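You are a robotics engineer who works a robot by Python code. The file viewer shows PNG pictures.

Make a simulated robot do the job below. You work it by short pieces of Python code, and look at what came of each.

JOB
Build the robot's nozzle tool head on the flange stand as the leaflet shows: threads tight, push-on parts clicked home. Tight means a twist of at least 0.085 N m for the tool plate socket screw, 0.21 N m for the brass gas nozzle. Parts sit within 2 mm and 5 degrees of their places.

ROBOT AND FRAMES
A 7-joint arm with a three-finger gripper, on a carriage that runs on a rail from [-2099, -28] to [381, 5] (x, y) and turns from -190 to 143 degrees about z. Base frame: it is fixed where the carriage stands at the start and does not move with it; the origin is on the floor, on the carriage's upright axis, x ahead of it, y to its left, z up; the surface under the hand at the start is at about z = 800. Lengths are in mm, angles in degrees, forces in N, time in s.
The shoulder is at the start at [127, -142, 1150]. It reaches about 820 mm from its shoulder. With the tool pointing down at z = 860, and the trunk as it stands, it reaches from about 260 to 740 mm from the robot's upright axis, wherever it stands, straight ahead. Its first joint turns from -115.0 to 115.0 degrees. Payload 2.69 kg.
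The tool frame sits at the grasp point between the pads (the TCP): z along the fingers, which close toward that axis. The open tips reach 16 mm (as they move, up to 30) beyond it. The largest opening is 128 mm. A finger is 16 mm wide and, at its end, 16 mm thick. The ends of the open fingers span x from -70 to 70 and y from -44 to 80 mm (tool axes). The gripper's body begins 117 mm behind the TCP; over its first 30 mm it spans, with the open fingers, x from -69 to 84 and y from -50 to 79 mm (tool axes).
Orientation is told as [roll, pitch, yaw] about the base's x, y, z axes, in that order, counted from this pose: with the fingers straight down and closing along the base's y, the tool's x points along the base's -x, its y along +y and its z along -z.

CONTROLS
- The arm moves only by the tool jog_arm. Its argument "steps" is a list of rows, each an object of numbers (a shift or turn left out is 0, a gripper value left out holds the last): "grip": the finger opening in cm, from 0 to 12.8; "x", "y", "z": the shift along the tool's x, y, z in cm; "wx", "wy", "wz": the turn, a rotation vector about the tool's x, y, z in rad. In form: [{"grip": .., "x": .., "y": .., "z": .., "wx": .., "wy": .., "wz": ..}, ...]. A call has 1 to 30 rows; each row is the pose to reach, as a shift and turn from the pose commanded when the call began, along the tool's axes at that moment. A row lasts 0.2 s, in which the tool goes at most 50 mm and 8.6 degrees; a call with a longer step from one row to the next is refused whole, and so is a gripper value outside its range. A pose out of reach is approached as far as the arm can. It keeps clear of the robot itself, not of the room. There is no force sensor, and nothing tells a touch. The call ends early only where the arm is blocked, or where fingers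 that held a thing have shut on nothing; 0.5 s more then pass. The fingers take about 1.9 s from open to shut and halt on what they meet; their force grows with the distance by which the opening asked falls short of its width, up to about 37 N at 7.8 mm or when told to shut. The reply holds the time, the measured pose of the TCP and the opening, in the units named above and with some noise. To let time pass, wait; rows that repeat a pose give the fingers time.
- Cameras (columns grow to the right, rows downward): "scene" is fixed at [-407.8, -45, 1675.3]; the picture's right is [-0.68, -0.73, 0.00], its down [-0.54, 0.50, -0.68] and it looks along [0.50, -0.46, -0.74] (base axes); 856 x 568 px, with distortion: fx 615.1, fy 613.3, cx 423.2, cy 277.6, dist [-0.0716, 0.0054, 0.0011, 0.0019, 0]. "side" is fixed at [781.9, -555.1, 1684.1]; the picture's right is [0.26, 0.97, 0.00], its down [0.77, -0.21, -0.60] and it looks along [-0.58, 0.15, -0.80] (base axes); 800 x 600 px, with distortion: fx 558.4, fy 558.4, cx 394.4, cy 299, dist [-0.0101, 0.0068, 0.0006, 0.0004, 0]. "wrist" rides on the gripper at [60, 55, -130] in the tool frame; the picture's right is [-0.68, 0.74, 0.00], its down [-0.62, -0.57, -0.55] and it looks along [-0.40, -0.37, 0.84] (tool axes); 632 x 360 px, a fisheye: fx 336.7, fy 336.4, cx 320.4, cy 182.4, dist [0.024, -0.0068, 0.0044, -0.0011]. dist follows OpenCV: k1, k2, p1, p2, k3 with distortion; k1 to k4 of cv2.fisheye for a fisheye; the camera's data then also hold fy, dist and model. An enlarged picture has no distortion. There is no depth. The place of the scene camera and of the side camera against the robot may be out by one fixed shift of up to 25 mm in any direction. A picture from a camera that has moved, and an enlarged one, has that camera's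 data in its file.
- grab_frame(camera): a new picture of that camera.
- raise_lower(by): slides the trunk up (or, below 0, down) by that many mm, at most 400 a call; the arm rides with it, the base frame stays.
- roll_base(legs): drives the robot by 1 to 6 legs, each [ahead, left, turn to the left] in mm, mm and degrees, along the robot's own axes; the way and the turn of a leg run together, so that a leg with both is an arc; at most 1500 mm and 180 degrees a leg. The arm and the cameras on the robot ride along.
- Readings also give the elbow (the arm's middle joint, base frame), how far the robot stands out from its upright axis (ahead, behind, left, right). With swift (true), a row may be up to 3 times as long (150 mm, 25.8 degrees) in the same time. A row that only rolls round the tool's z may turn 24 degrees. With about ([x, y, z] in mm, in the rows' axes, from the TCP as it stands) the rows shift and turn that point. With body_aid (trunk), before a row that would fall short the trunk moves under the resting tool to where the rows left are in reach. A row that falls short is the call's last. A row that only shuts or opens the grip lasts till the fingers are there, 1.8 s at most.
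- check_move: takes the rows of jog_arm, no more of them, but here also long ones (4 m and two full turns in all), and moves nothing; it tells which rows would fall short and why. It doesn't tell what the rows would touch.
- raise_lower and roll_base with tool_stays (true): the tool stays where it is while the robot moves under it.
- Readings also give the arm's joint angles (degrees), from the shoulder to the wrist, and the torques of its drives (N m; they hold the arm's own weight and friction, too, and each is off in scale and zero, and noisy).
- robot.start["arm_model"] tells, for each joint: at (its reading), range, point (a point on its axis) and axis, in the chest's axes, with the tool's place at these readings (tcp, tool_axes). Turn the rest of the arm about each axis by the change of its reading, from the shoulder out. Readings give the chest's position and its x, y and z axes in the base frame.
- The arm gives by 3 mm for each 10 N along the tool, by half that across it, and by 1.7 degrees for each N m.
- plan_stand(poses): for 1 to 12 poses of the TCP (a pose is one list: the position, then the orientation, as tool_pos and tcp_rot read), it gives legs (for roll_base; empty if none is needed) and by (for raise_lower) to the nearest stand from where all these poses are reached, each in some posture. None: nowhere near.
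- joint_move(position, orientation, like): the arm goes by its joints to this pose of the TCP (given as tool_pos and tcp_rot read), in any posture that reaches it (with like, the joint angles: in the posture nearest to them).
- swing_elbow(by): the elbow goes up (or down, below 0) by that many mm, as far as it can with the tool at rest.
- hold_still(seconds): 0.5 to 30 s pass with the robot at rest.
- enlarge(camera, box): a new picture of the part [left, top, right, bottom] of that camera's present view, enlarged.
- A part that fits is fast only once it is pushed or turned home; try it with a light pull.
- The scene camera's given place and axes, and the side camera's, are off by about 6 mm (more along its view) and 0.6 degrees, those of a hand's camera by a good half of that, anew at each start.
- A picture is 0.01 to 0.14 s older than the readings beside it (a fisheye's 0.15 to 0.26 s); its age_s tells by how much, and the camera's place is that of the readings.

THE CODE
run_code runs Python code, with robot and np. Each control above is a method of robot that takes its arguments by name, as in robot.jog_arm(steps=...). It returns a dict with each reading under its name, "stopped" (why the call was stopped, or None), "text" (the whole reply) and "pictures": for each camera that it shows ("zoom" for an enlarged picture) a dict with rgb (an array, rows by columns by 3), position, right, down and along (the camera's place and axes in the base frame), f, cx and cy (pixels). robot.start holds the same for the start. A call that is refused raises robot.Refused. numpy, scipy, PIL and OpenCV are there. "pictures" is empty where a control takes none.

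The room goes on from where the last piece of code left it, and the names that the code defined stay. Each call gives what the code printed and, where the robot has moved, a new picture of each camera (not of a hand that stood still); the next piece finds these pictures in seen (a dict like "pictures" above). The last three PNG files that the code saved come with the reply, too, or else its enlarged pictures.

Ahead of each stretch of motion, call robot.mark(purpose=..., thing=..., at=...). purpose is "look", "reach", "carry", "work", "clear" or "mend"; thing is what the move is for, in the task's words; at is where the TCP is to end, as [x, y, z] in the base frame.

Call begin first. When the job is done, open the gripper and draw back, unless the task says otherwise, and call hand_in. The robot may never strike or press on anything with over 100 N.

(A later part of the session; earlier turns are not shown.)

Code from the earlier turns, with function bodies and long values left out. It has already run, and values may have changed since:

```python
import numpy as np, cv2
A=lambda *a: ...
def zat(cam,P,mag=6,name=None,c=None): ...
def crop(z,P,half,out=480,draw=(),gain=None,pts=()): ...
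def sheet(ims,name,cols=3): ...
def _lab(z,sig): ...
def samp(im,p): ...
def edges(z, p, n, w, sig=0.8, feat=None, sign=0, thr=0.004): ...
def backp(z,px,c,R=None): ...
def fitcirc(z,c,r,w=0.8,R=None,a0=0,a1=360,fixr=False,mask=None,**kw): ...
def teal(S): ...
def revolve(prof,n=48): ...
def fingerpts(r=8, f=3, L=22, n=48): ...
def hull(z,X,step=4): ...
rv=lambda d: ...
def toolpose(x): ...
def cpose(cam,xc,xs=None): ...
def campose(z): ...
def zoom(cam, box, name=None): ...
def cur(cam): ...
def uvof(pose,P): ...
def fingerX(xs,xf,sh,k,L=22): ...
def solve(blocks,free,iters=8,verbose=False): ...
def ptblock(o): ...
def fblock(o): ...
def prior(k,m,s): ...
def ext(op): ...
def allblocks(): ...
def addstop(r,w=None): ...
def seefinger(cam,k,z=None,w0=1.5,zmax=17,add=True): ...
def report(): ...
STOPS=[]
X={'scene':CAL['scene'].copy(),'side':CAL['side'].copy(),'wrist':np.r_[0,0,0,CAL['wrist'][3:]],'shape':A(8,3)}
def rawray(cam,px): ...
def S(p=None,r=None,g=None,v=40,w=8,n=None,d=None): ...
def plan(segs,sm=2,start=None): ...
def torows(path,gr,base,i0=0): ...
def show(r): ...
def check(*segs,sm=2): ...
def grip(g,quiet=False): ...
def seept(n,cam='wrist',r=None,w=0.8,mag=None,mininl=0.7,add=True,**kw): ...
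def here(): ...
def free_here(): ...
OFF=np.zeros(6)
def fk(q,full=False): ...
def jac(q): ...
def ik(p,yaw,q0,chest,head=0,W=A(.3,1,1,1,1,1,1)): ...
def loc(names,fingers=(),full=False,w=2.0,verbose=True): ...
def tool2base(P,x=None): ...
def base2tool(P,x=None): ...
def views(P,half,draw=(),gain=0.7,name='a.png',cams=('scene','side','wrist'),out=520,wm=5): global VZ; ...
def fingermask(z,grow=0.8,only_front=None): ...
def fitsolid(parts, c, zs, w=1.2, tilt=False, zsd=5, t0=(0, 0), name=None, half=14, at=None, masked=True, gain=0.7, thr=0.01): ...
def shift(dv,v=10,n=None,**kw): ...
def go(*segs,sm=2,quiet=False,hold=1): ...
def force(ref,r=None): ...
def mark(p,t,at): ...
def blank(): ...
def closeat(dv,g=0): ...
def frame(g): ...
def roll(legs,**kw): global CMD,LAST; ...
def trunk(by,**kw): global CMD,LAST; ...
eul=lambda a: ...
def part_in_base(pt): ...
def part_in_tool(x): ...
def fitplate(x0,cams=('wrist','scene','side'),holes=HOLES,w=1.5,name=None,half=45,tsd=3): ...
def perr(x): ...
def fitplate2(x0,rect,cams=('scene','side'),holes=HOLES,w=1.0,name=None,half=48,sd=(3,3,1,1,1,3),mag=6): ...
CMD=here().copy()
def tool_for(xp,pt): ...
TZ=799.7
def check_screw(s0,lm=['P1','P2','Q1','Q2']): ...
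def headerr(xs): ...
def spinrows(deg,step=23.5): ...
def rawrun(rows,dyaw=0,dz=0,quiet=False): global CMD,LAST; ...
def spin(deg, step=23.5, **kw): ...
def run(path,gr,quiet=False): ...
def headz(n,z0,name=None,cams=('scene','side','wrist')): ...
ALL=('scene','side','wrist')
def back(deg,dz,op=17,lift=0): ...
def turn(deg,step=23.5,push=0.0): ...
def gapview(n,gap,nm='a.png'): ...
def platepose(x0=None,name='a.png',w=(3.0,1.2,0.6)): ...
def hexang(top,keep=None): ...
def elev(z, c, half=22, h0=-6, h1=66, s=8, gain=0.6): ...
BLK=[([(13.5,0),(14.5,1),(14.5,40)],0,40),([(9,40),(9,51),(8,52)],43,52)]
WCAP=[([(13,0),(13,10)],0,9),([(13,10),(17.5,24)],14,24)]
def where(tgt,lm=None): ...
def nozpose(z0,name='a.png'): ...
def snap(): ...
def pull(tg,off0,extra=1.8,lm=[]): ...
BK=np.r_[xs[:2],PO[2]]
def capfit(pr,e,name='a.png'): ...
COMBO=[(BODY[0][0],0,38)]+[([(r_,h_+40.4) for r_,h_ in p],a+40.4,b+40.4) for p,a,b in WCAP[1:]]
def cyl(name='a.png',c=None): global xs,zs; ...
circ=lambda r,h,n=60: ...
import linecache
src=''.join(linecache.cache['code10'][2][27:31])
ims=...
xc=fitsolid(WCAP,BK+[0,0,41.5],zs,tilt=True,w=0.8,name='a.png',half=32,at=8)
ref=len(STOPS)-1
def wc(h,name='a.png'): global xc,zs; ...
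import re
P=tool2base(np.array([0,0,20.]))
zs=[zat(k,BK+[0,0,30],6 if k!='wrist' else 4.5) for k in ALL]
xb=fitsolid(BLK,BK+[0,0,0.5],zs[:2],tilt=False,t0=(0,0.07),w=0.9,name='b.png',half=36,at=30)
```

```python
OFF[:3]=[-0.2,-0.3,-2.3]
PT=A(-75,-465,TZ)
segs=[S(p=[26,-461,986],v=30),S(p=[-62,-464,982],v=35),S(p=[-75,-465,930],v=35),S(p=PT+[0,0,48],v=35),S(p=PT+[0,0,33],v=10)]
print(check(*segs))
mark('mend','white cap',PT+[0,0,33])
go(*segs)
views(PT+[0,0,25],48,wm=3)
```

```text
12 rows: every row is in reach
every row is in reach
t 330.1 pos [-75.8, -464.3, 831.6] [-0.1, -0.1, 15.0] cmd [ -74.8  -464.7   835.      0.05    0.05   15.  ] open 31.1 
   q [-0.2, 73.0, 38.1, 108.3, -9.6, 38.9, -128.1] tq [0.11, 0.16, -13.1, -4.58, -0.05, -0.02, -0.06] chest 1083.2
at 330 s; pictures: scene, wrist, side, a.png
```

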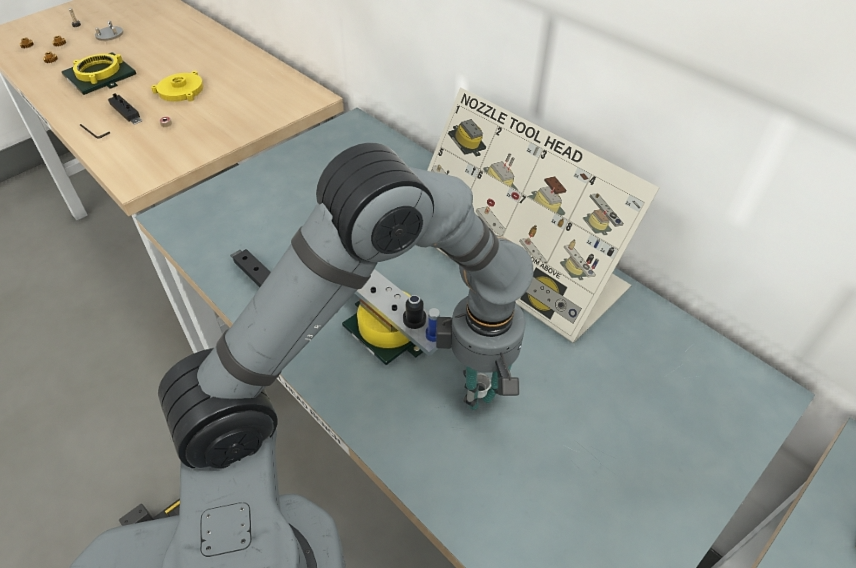

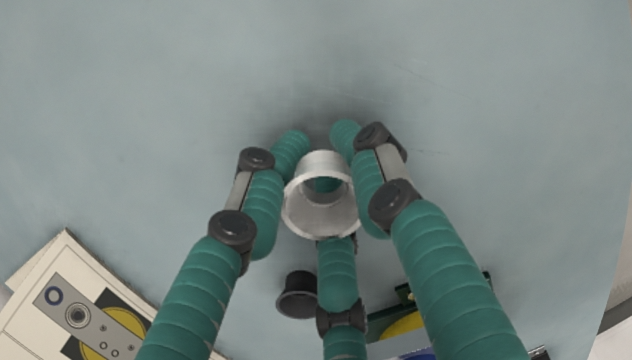

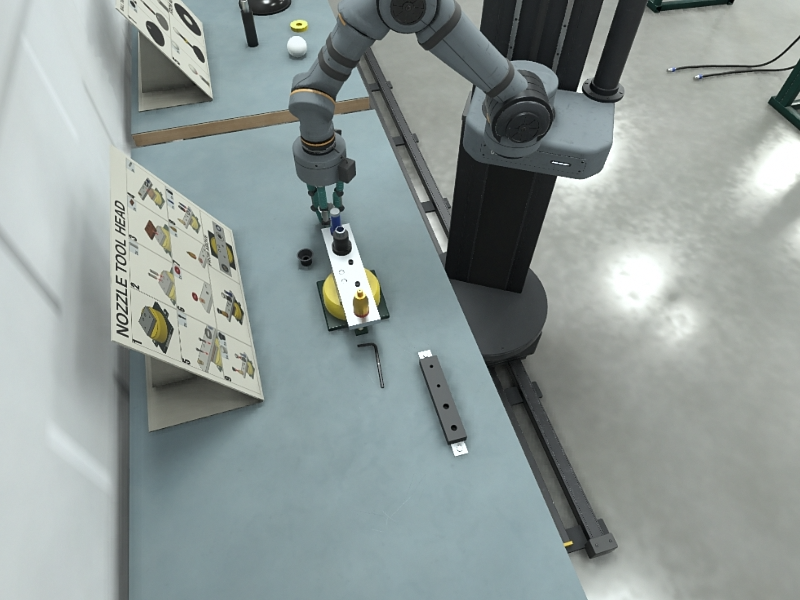

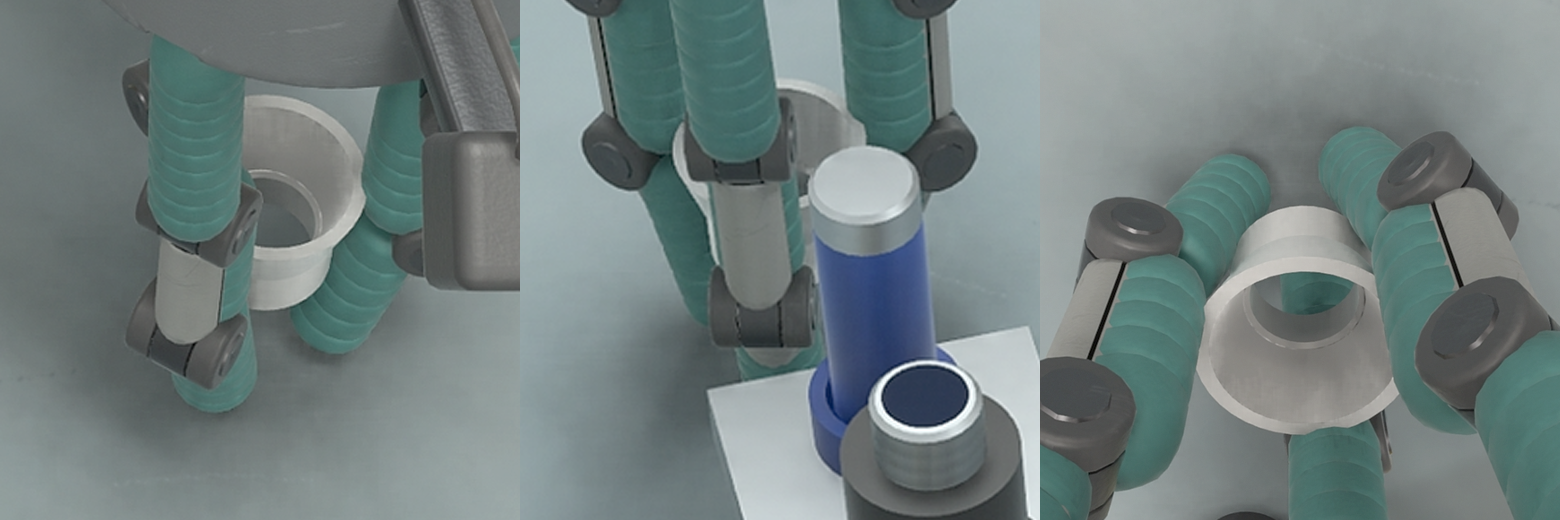

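```python
run(np.array([CMD.copy()]*3),{0:27.5})
views(PT+[0,0,25],48,wm=3)
```

```text
t 330.9 pos [-75.7, -464.3, 831.6] [-0.1, -0.1, 15.0] cmd [ -74.8  -464.7   835.      0.05    0.05   15.  ] open 31.1 
   q [-0.2, 73.0, 38.1, 108.3, -9.6, 38.9, -128.1] tq [0.14, 0.05, -12.93, -4.56, -0.08, 0.01, -0.08] chest 1083.2
at 331 s; pictures: scene, wrist, side, a.png
```

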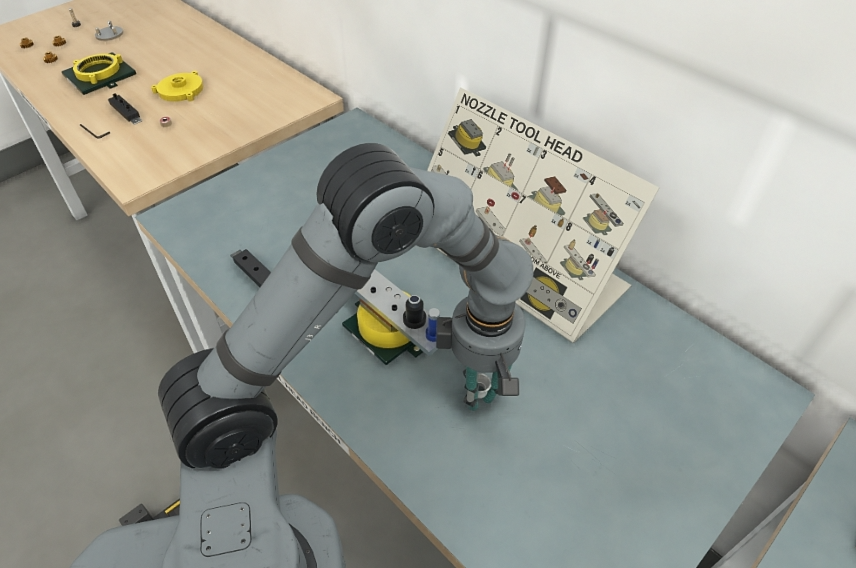

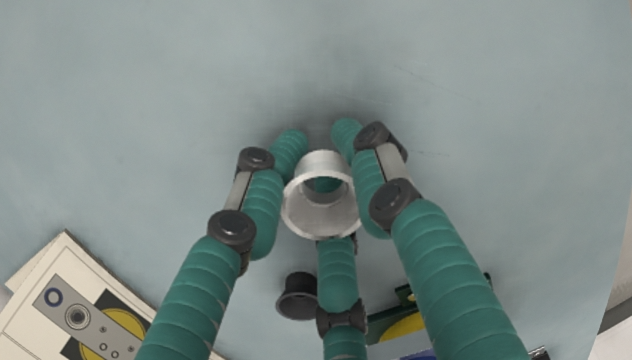

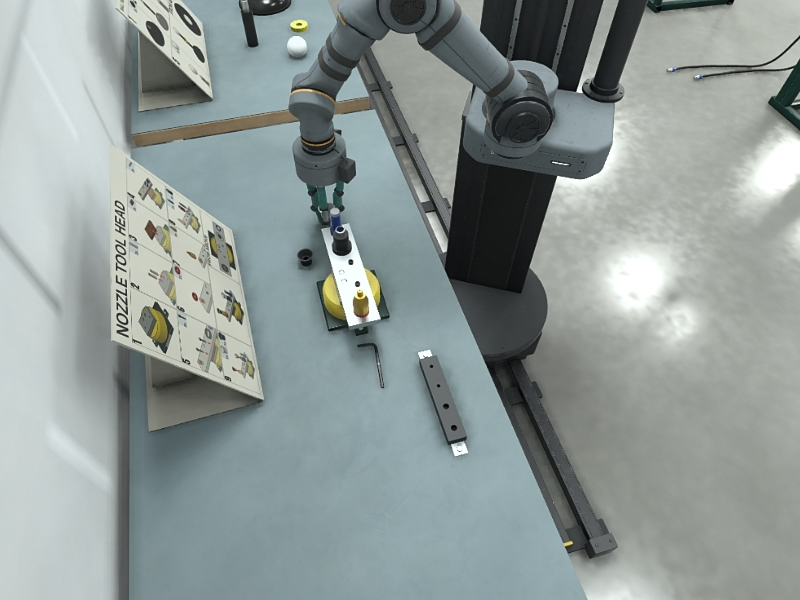

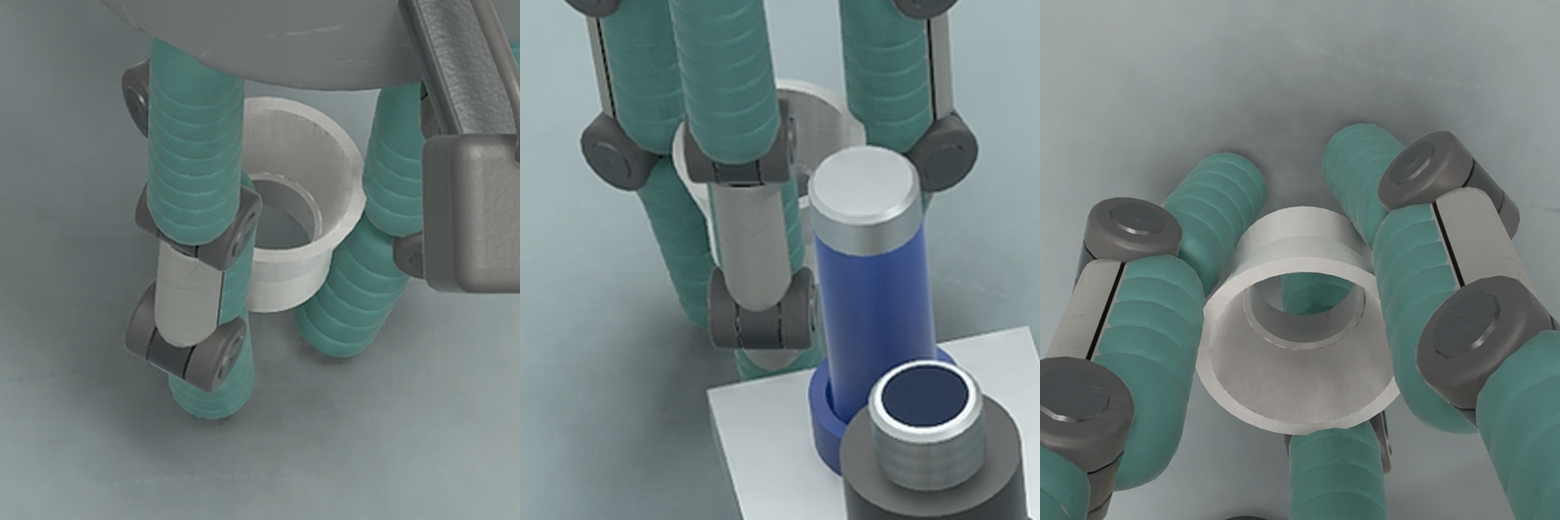

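```python
run(np.array([CMD.copy()]*4),{0:32})
views(PT+[0,0,25],48,wm=3)
```

```text
t 331.9 pos [-75.8, -464.3, 831.7] [-0.1, -0.1, 15.0] cmd [ -74.8  -464.7   835.      0.05    0.05   15.  ] open 32.9 
   q [-0.2, 73.0, 38.1, 108.3, -9.7, 38.9, -128.1] tq [0.09, 0.09, -12.92, -4.53, -0.06, 0.02, -0.08] chest 1083.2
at 332 s; pictures: scene, wrist, side, a.png
```

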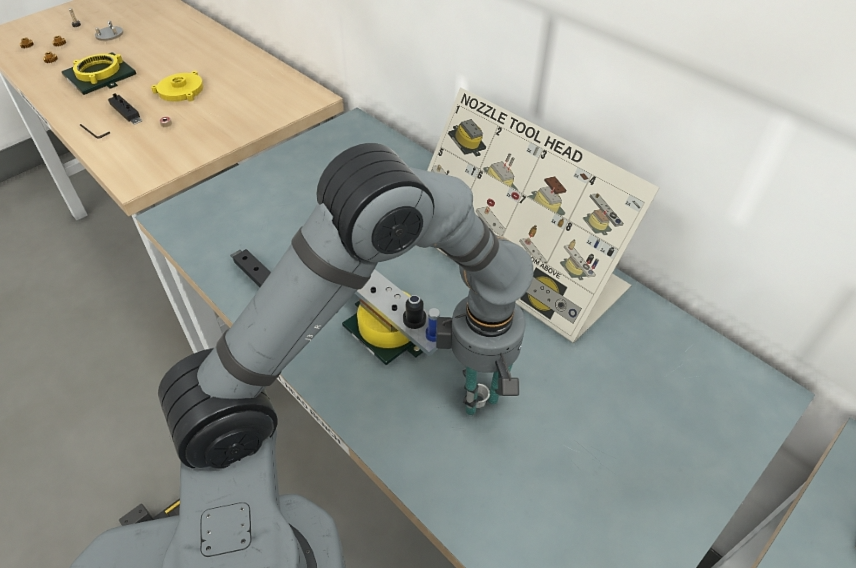

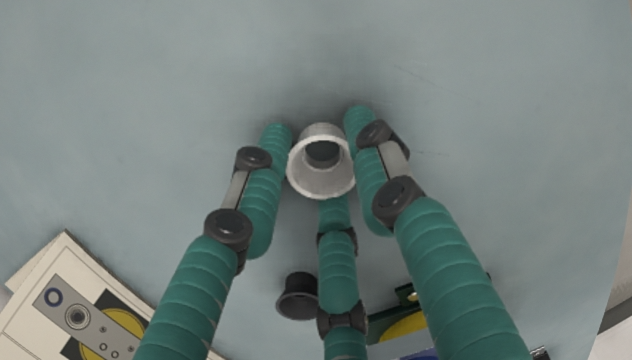

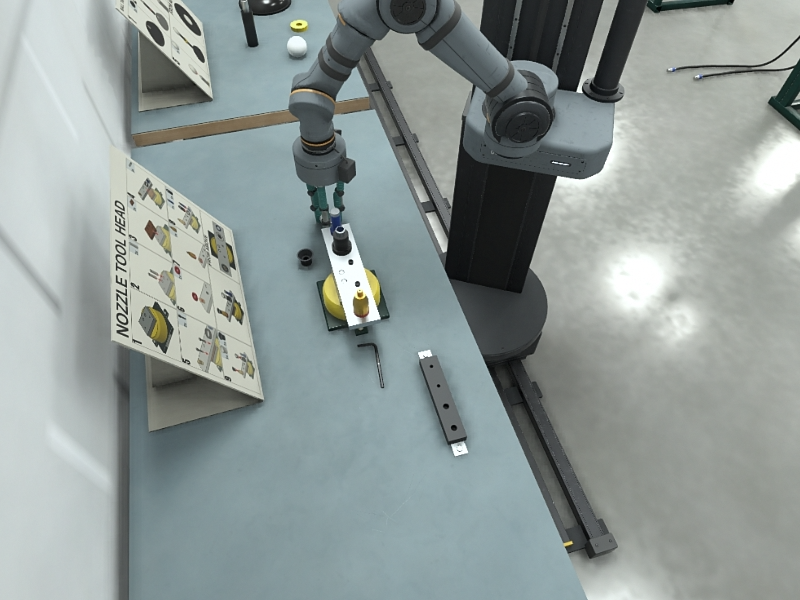

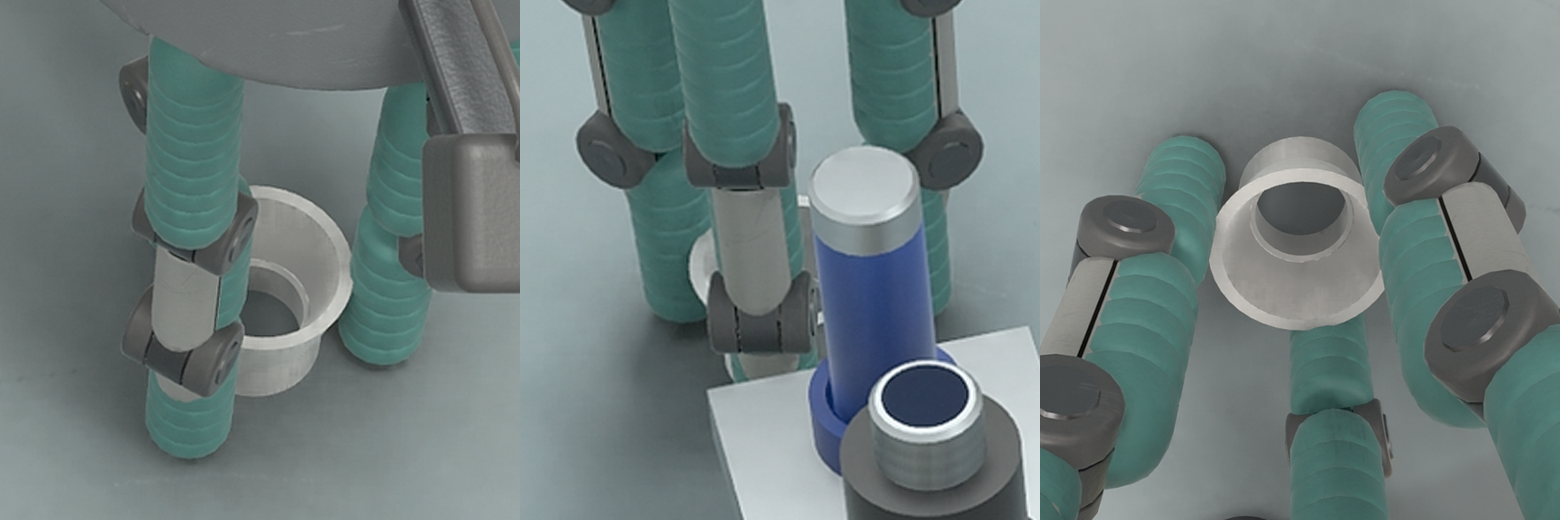

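```python
loc([],fingers=ALL)
best=None
for z0 in (26,29,31.5):
    c=tool2base(A(0,0,z0)); zs=[zat(k,c+[0,0,10],6 if k!='wrist' else 4) for k in ('scene','wrist')]
    x=fitsolid(WCAP,c,zs,tilt=True,w=2.0); print(z0,x,base2tool(x[:3]),x[2]-TZ)
x=fitsolid(WCAP,x[:3],zs,tilt=True,w=1.0,t0=x[3:],name='a.png',half=32,at=10); print(x,base2tool(x[:3]),x[2]-TZ)
```

```text
loc [ -75.38 -464.28  832.04   -0.06   -0.17   15.05] -cmd [-0.58  0.42 -2.96 -0.11 -0.22  0.05] sd [0.08 0.08 0.19] [] [] fi [24.3  29.95]
26 [ -75.48 -464.34  800.06    0.68    0.38] [ 0.2   0.   31.97] 0.36217952702190814
29 [ -75.46 -464.39  799.98   -0.32    0.16] [ 0.2  -0.06 32.06] 0.2790430027653201
31.5 [ -75.41 -464.4   799.98   -0.22    0.15] [ 0.16 -0.07 32.06] 0.27549644283362795
[ -75.42 -464.39  799.99   -0.23    0.14] [ 0.16 -0.07 32.04] 0.29350810944254135
at 332 s; pictures: a.png
```

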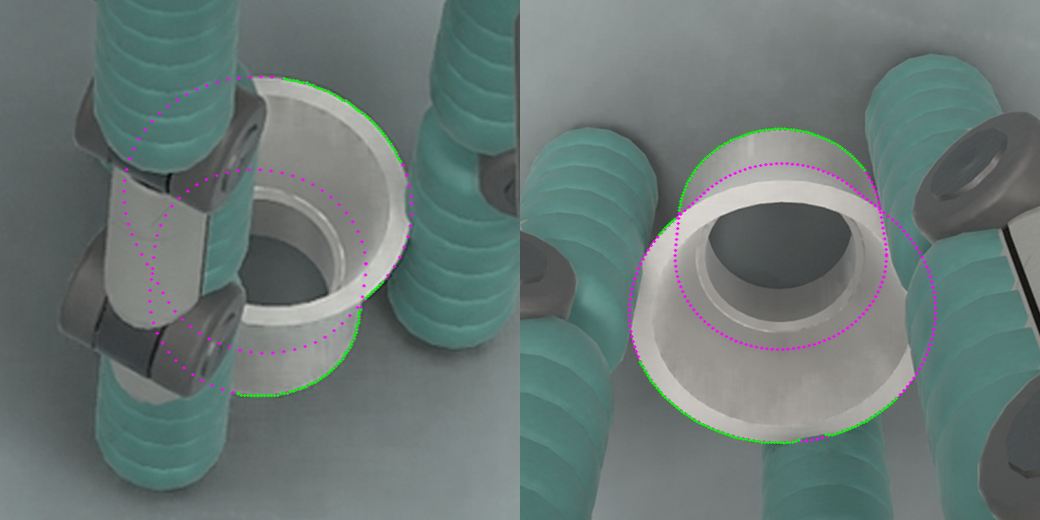

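```python
tp=base2tool(x[:3]); tg=BK+[0,0,40]
OFF[:3]=[-0.2,-0.4,-1.7]
hv=tg+[0.1,0.1,15.5+tp[2]]
segs=[S(d=[0,0,0],g=27,n=2),S(d=[0,0,20],v=15),S(p=[-75,-465,935],v=35),S(p=[-55,-464,985],v=35),S(p=[50,-460,985],v=35),S(p=hv+[0,0,10],v=20),S(p=hv,v=8)]
print(check(*segs))
mark('mend','white cap',tg+[0,0,tp[2]])
go(*segs)
ref=len(STOPS)-1
e,F=where(tg,[]); off0=(here()-CMD)[2]
ec=capfit(WCAP,e); print(tp,base2tool(tg+ec))
for j in range(2): capfit(WCAP,ec,None)
```

```text
15 rows: every row is in reach
every row is in reach
t 335.7 pos [70.2, -459.3, 968.6] [-0.1, -0.1, 15.0] cmd [  70.31 -458.89  969.81    0.05    0.05   15.  ] open 32.4 
   q [-4.0, 54.5, 22.9, 97.0, -19.3, 70.6, -115.1] tq [0.43, 0.21, -11.9, -5.94, 0.0, -0.01, -0.15] chest 1083.2 
loc [  70.04 -459.41  967.71   -0.1    -0.13   15.02] -cmd [-0.27 -0.53 -2.1  -0.15 -0.18  0.02] sd [0.07 0.06 0.16] [] [] fi [23.77 29.87]
part - place [-0.02 -0.17 15.1 ] F [0. 0. 0.]
cap [-0.03 -0.2  15.03] [-0.23  0.3 ]
[ 0.16 -0.07 32.04] [ 0.17 -0.1  32.1 ]
cap [-0.02 -0.21 15.04] [-0.26  0.28]
cap [-0.02 -0.21 15.03] [-0.26  0.28]
at 336 s; pictures: scene, wrist, side, a.png
```

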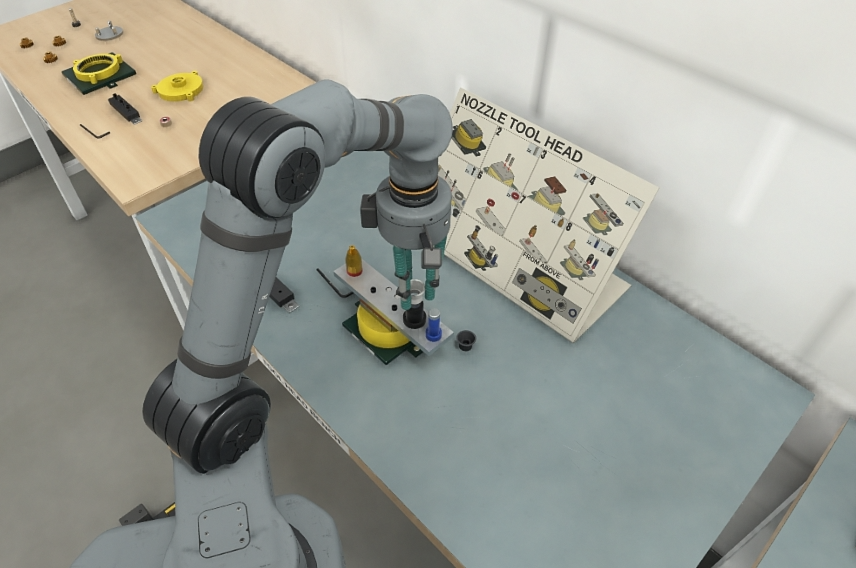

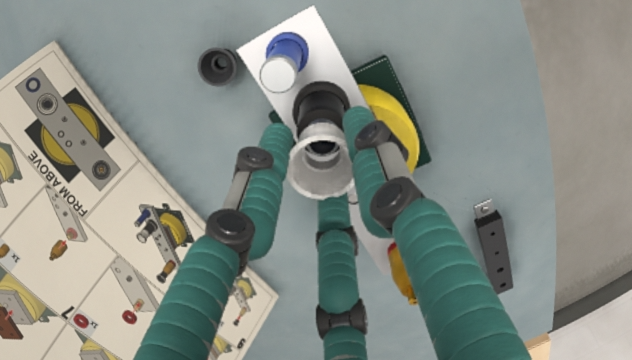

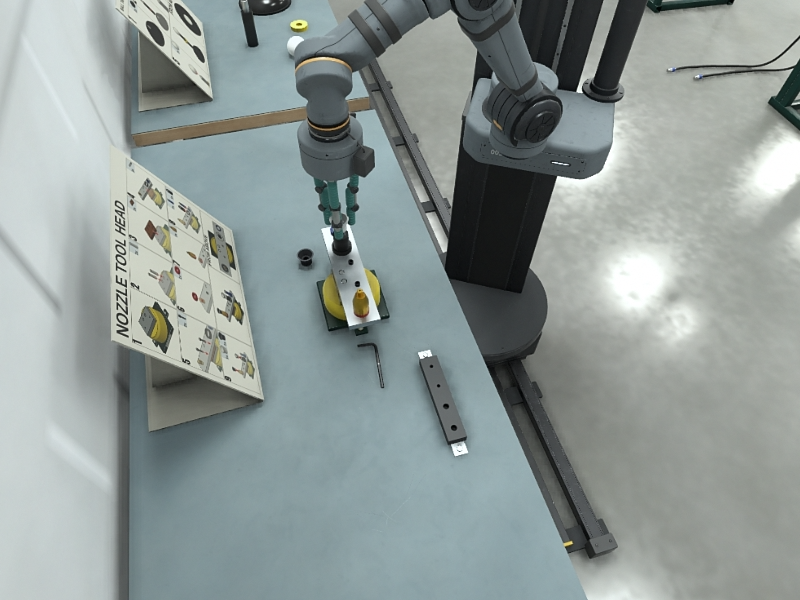

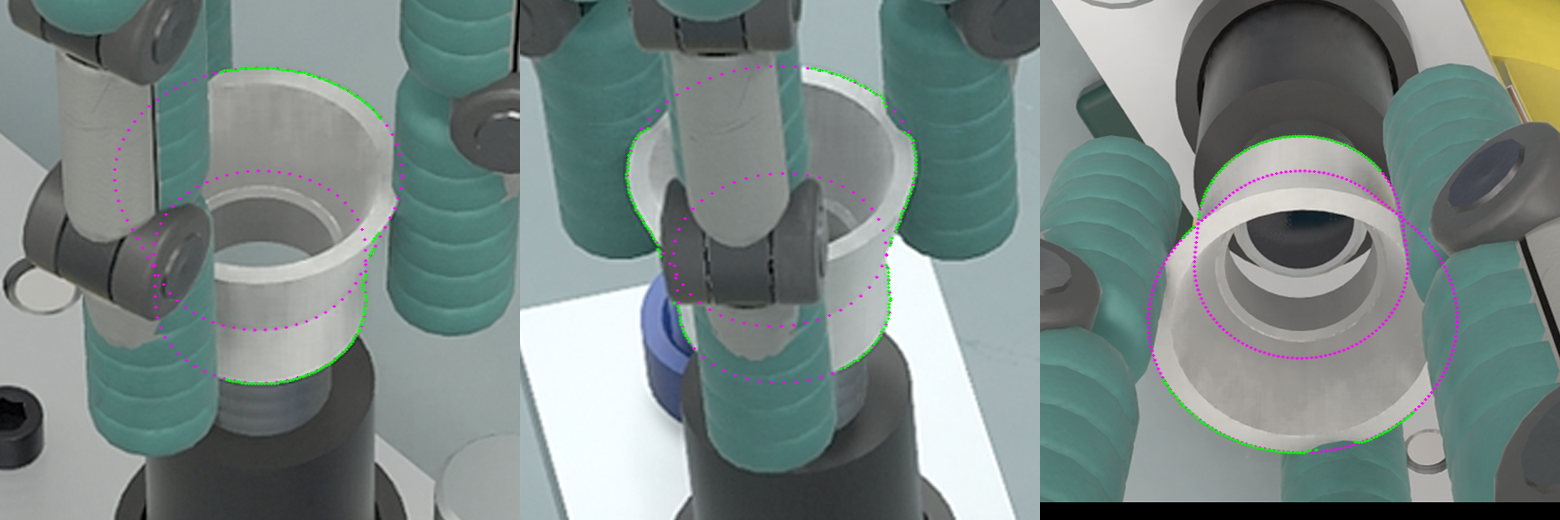

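```python
def stroke(by):
    global CMD,LAST
    r=robot.raise_lower(by=by); LAST=r; CMD=CMD.copy(); CMD[2]+=by
    k=addstop(r); STOPS[k]['cmd']=CMD.copy(); show(r); return r
tp=base2tool(tg+ec)
stroke(-10.5)
e,F=where(tg,[]); ec=capfit(WCAP,e)
```

```text
t 336.6 pos [68.0, -459.7, 956.1] [-0.1, -0.1, 15.0] cmd [  70.31 -458.89  959.31    0.05    0.05   15.  ] open 32.4 
   q [-5.5, 56.4, 23.6, 95.9, -19.4, 71.0, -115.7] tq [-0.04, 0.91, -11.84, -5.82, -0.11, -0.13, -0.03] chest 1072.3 
loc [  69.45 -459.81  956.41   -0.09   -0.18   15.03] -cmd [-0.86 -0.93 -2.9  -0.14 -0.23  0.03] sd [0.07 0.06 0.16] [] [] fi [23.76 29.86]
part - place [-0.59 -0.59  3.74] F [0.35 0.3  0.48]
cap [-0.41 -0.29  3.97] [0.55 0.1 ]
at 337 s; pictures: scene, wrist, side, a.png
```

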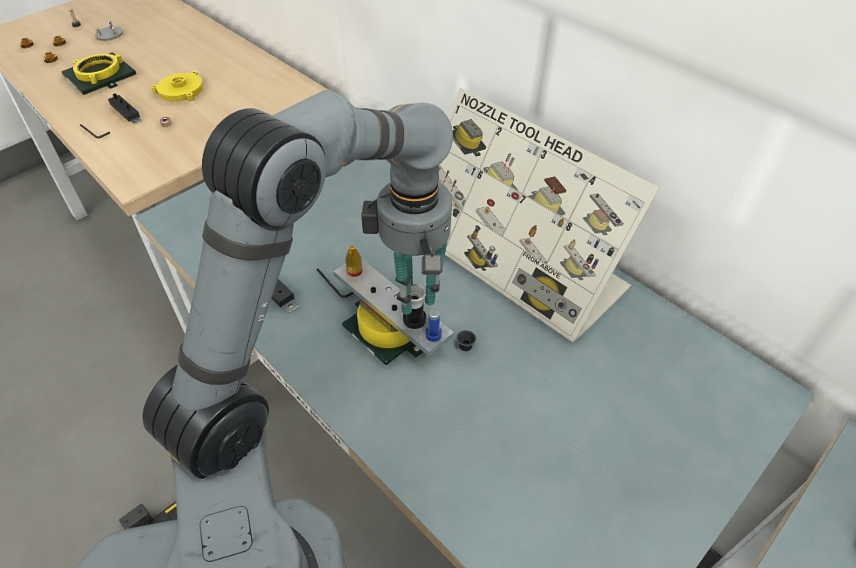

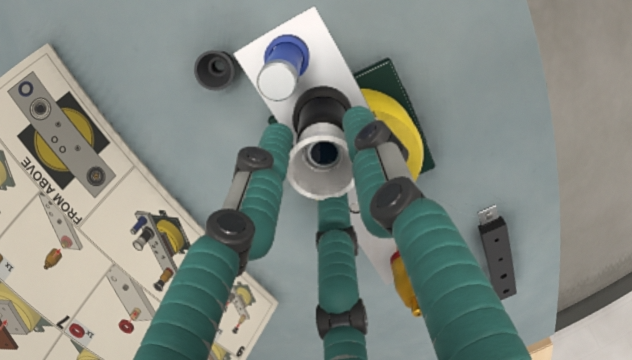

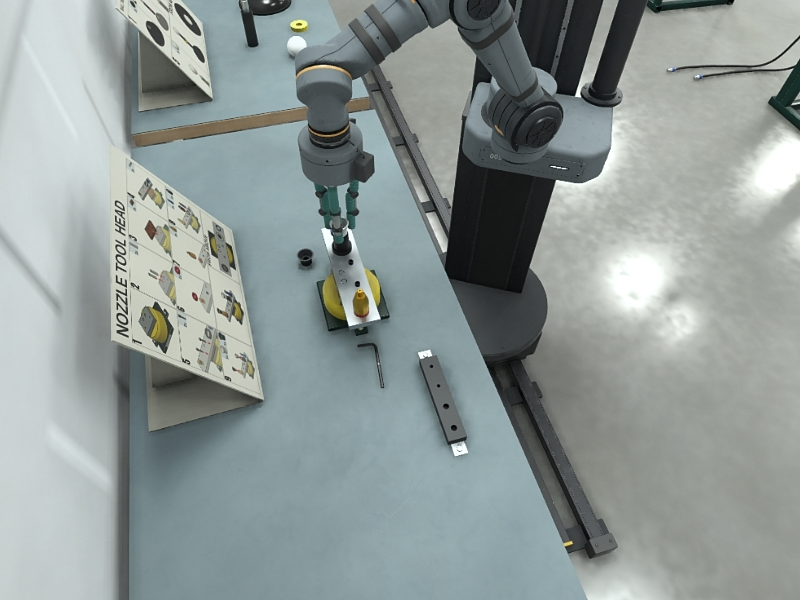

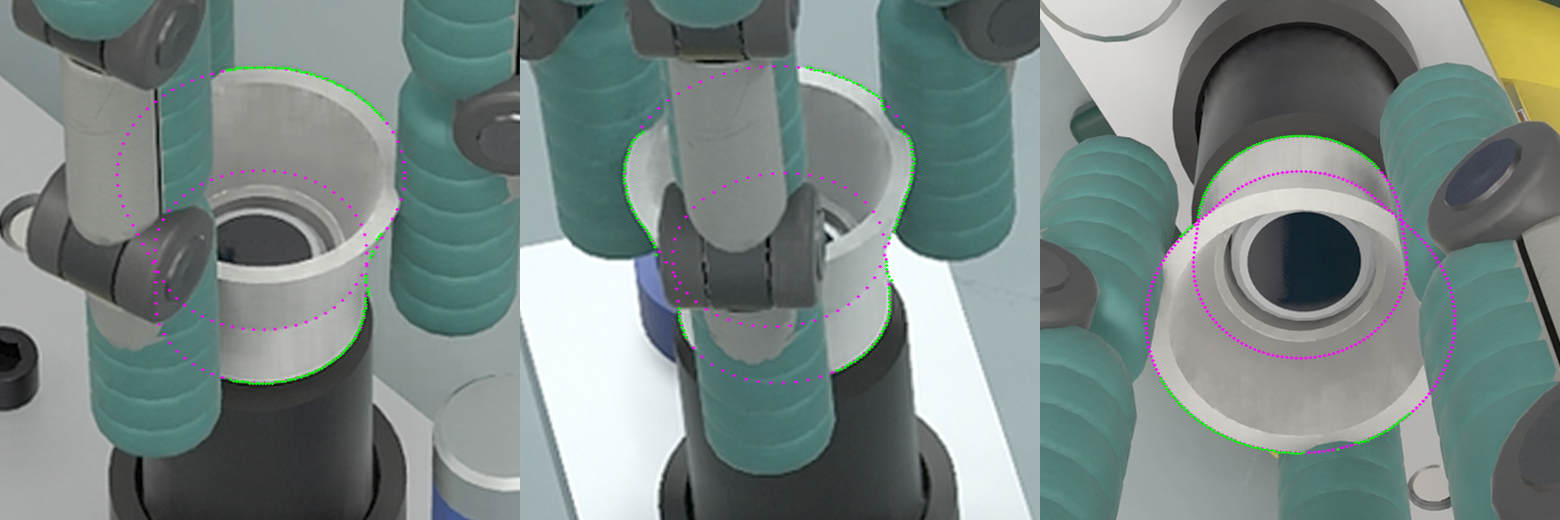

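```python
mark('work','white cap',tg+[0,0,tp[2]+0.3])
go(S(d=[0.35,0.25,-2.5],n=2),S(d=[0,0,-7.3],n=5),sm=1)
e,F=where(tg,[]); ec=capfit(WCAP,e)
```

```text
t 338.5 pos [69.8, -459.1, 953.6] [-0.5, 0.1, 15.0] cmd [  70.66 -458.64  949.51    0.05    0.05   15.  ] open 32.4 
   q [-5.9, 56.8, 23.9, 96.6, -19.0, 69.5, -115.0] tq [0.43, 0.33, -7.07, -2.89, -0.12, -0.01, -0.12] chest 1072.6 
loc [  69.96 -459.26  952.97   -0.47    0.02   15.04] -cmd [-0.7  -0.62  3.46 -0.52 -0.03  0.04] sd [0.07 0.06 0.16] [] [] fi [23.74 29.88]
part - place [-0.14 -0.27  0.3 ] F [ 0.42 -0.05 13.24]
cap [0.   0.05 0.57] [0.14 0.16]
at 339 s; pictures: scene, wrist, side, a.png
```

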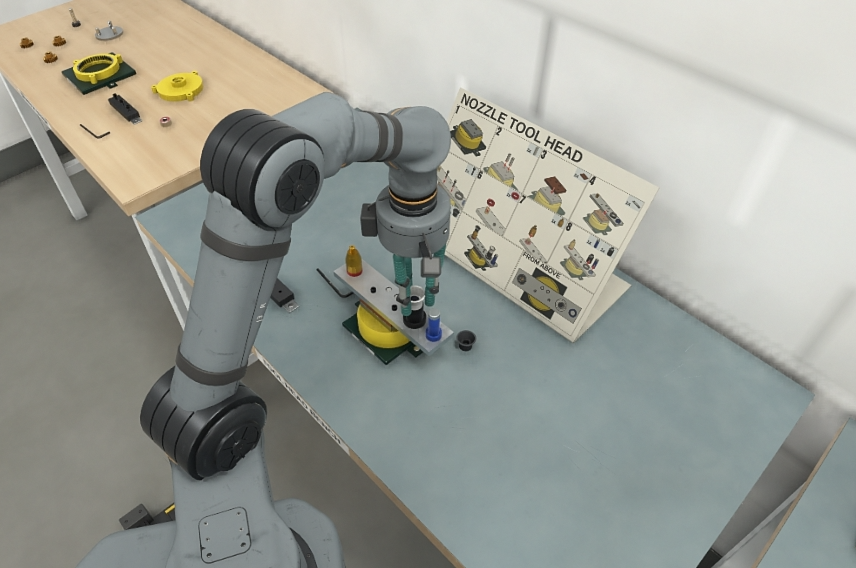

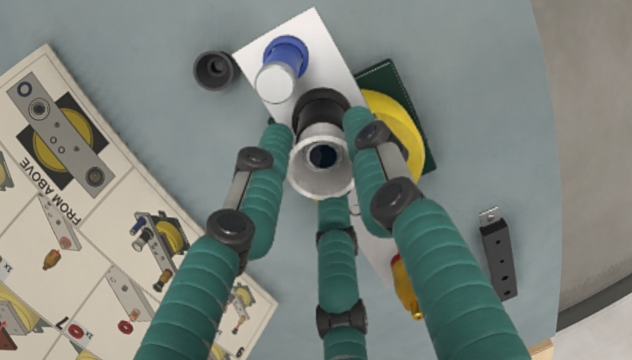

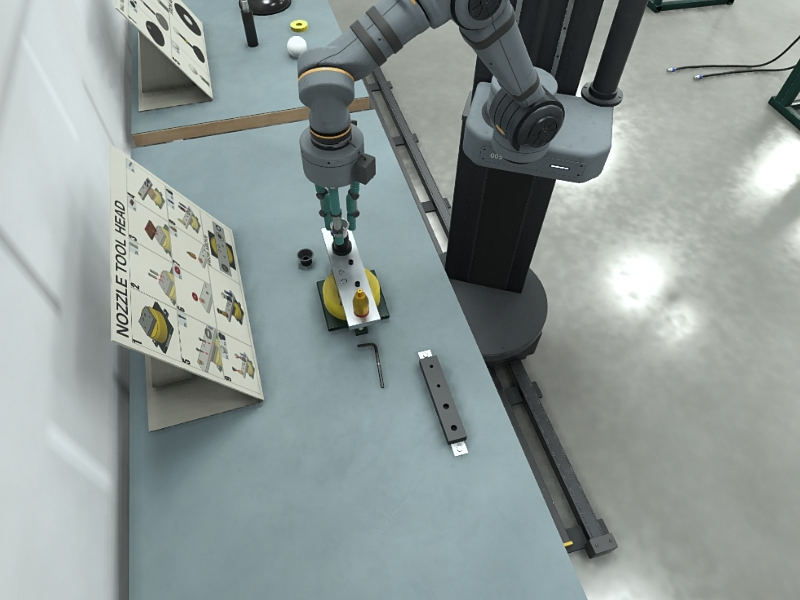

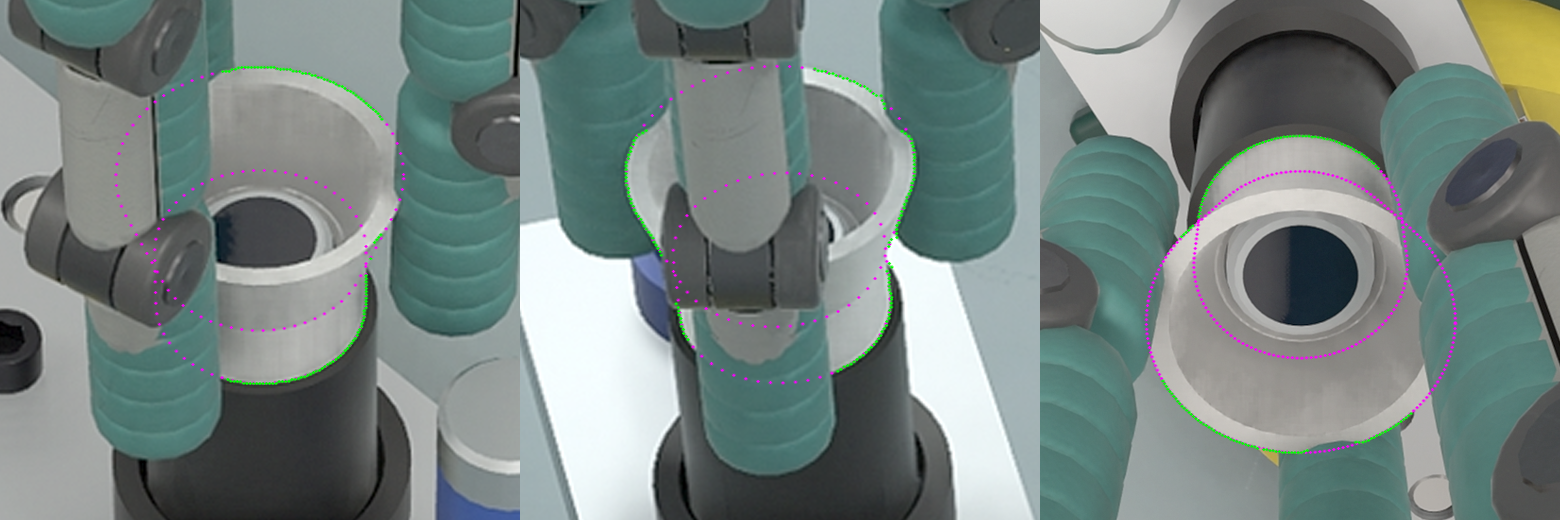

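```python
tp=base2tool(tg+ec)
go(S(d=[-0.25,-0.05,6.0,-0.2,0.1,0],n=4),sm=1)
e,F=where(tg,[]); ec=capfit(WCAP,e)
```

```text
t 339.8 pos [69.9, -459.2, 953.6] [-0.3, -0.1, 15.0] cmd [  70.41 -458.69  955.51   -0.15    0.15   15.  ] open 32.4 
   q [-5.8, 56.7, 23.7, 96.6, -19.1, 69.7, -115.1] tq [-0.01, 0.34, -12.04, -5.8, -0.03, -0.1, -0.03] chest 1071.7 
loc [  69.97 -459.36  952.92   -0.32   -0.04   15.04] -cmd [-0.44 -0.67 -2.59 -0.17 -0.19  0.04] sd [0.07 0.06 0.16] [] [] fi [23.75 29.87]
part - place [0.03 0.03 0.52] F [-0.03  0.24  0.15]
cap [-0.01  0.02  0.59] [0.21 0.27]
at 340 s; pictures: scene, wrist, side, a.png
```

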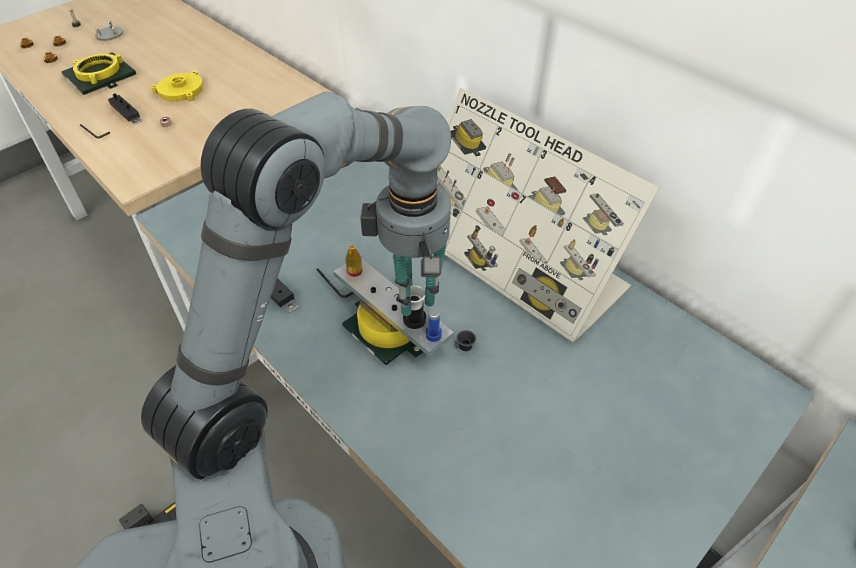

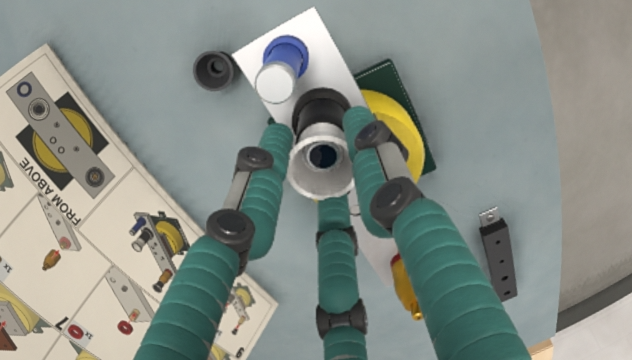

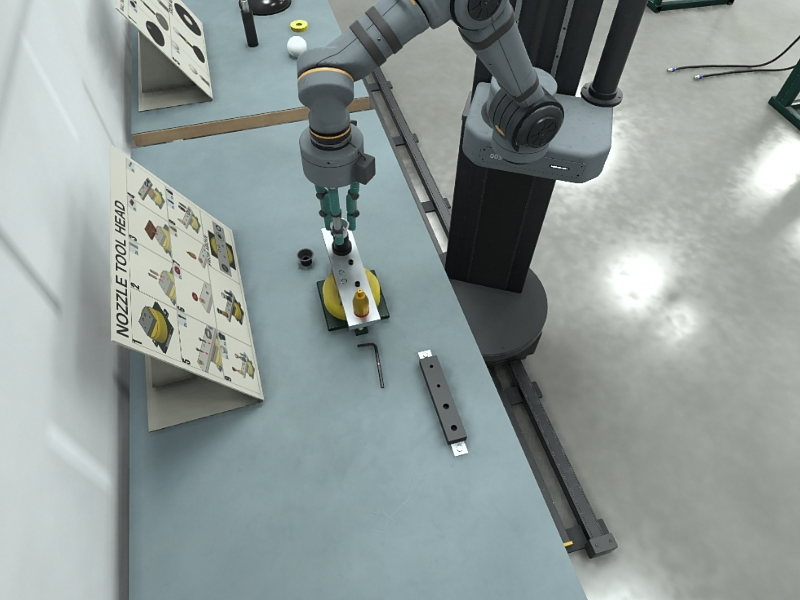

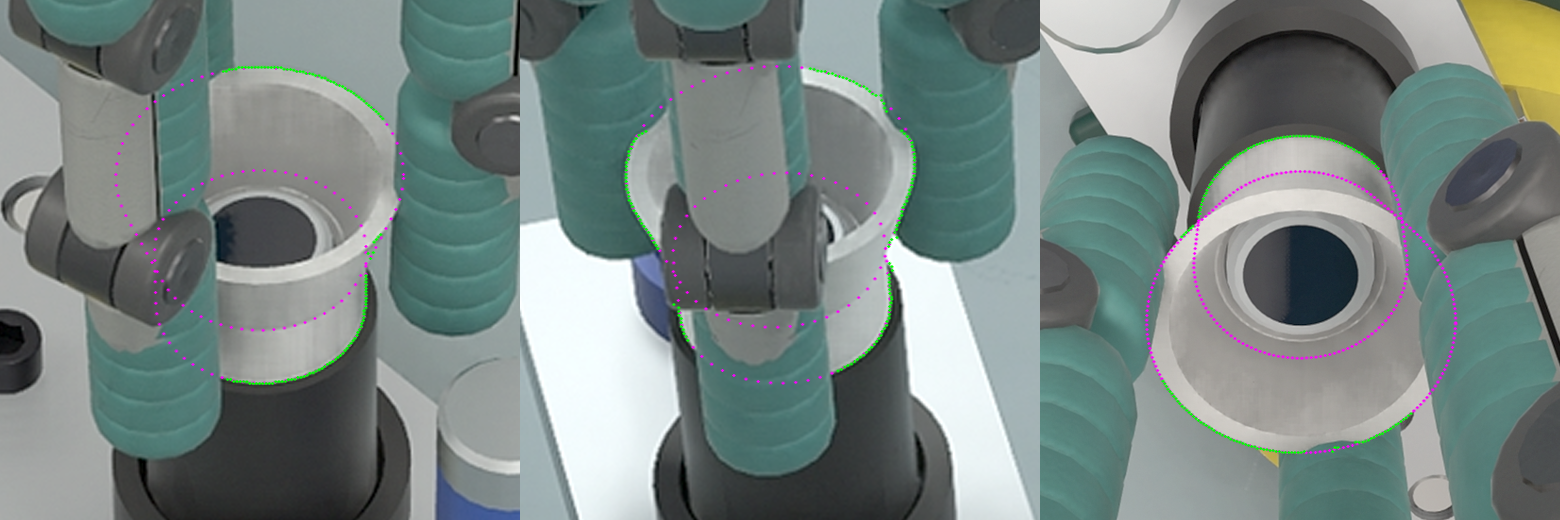

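```python
go(S(d=[0,0,0.95],n=1),sm=1)
e,F=where(tg,[]); ec=capfit(WCAP,e)
```

```text
t 340.5 pos [69.3, -457.3, 954.6] [-0.1, -0.2, 15.0] cmd [  70.41 -458.69  956.46   -0.15    0.15   15.  ] open 32.4 
   q [-5.6, 56.4, 23.7, 96.4, -19.2, 70.4, -115.4] tq [-0.01, 0.11, -11.95, -5.93, -0.05, -0.07, -0.03] chest 1071.8 
loc [  69.91 -459.39  954.32   -0.09   -0.14   15.05] -cmd [-0.5  -0.7  -2.15  0.06 -0.29  0.05] sd [0.07 0.06 0.16] [] [] fi [23.74 29.88]
part - place [-0.01  0.15  1.92] F [-0.02  0.17  0.06]
cap [-0.03  0.11  1.89] [0.44 0.1 ]
at 341 s; pictures: scene, wrist, side, a.png
```

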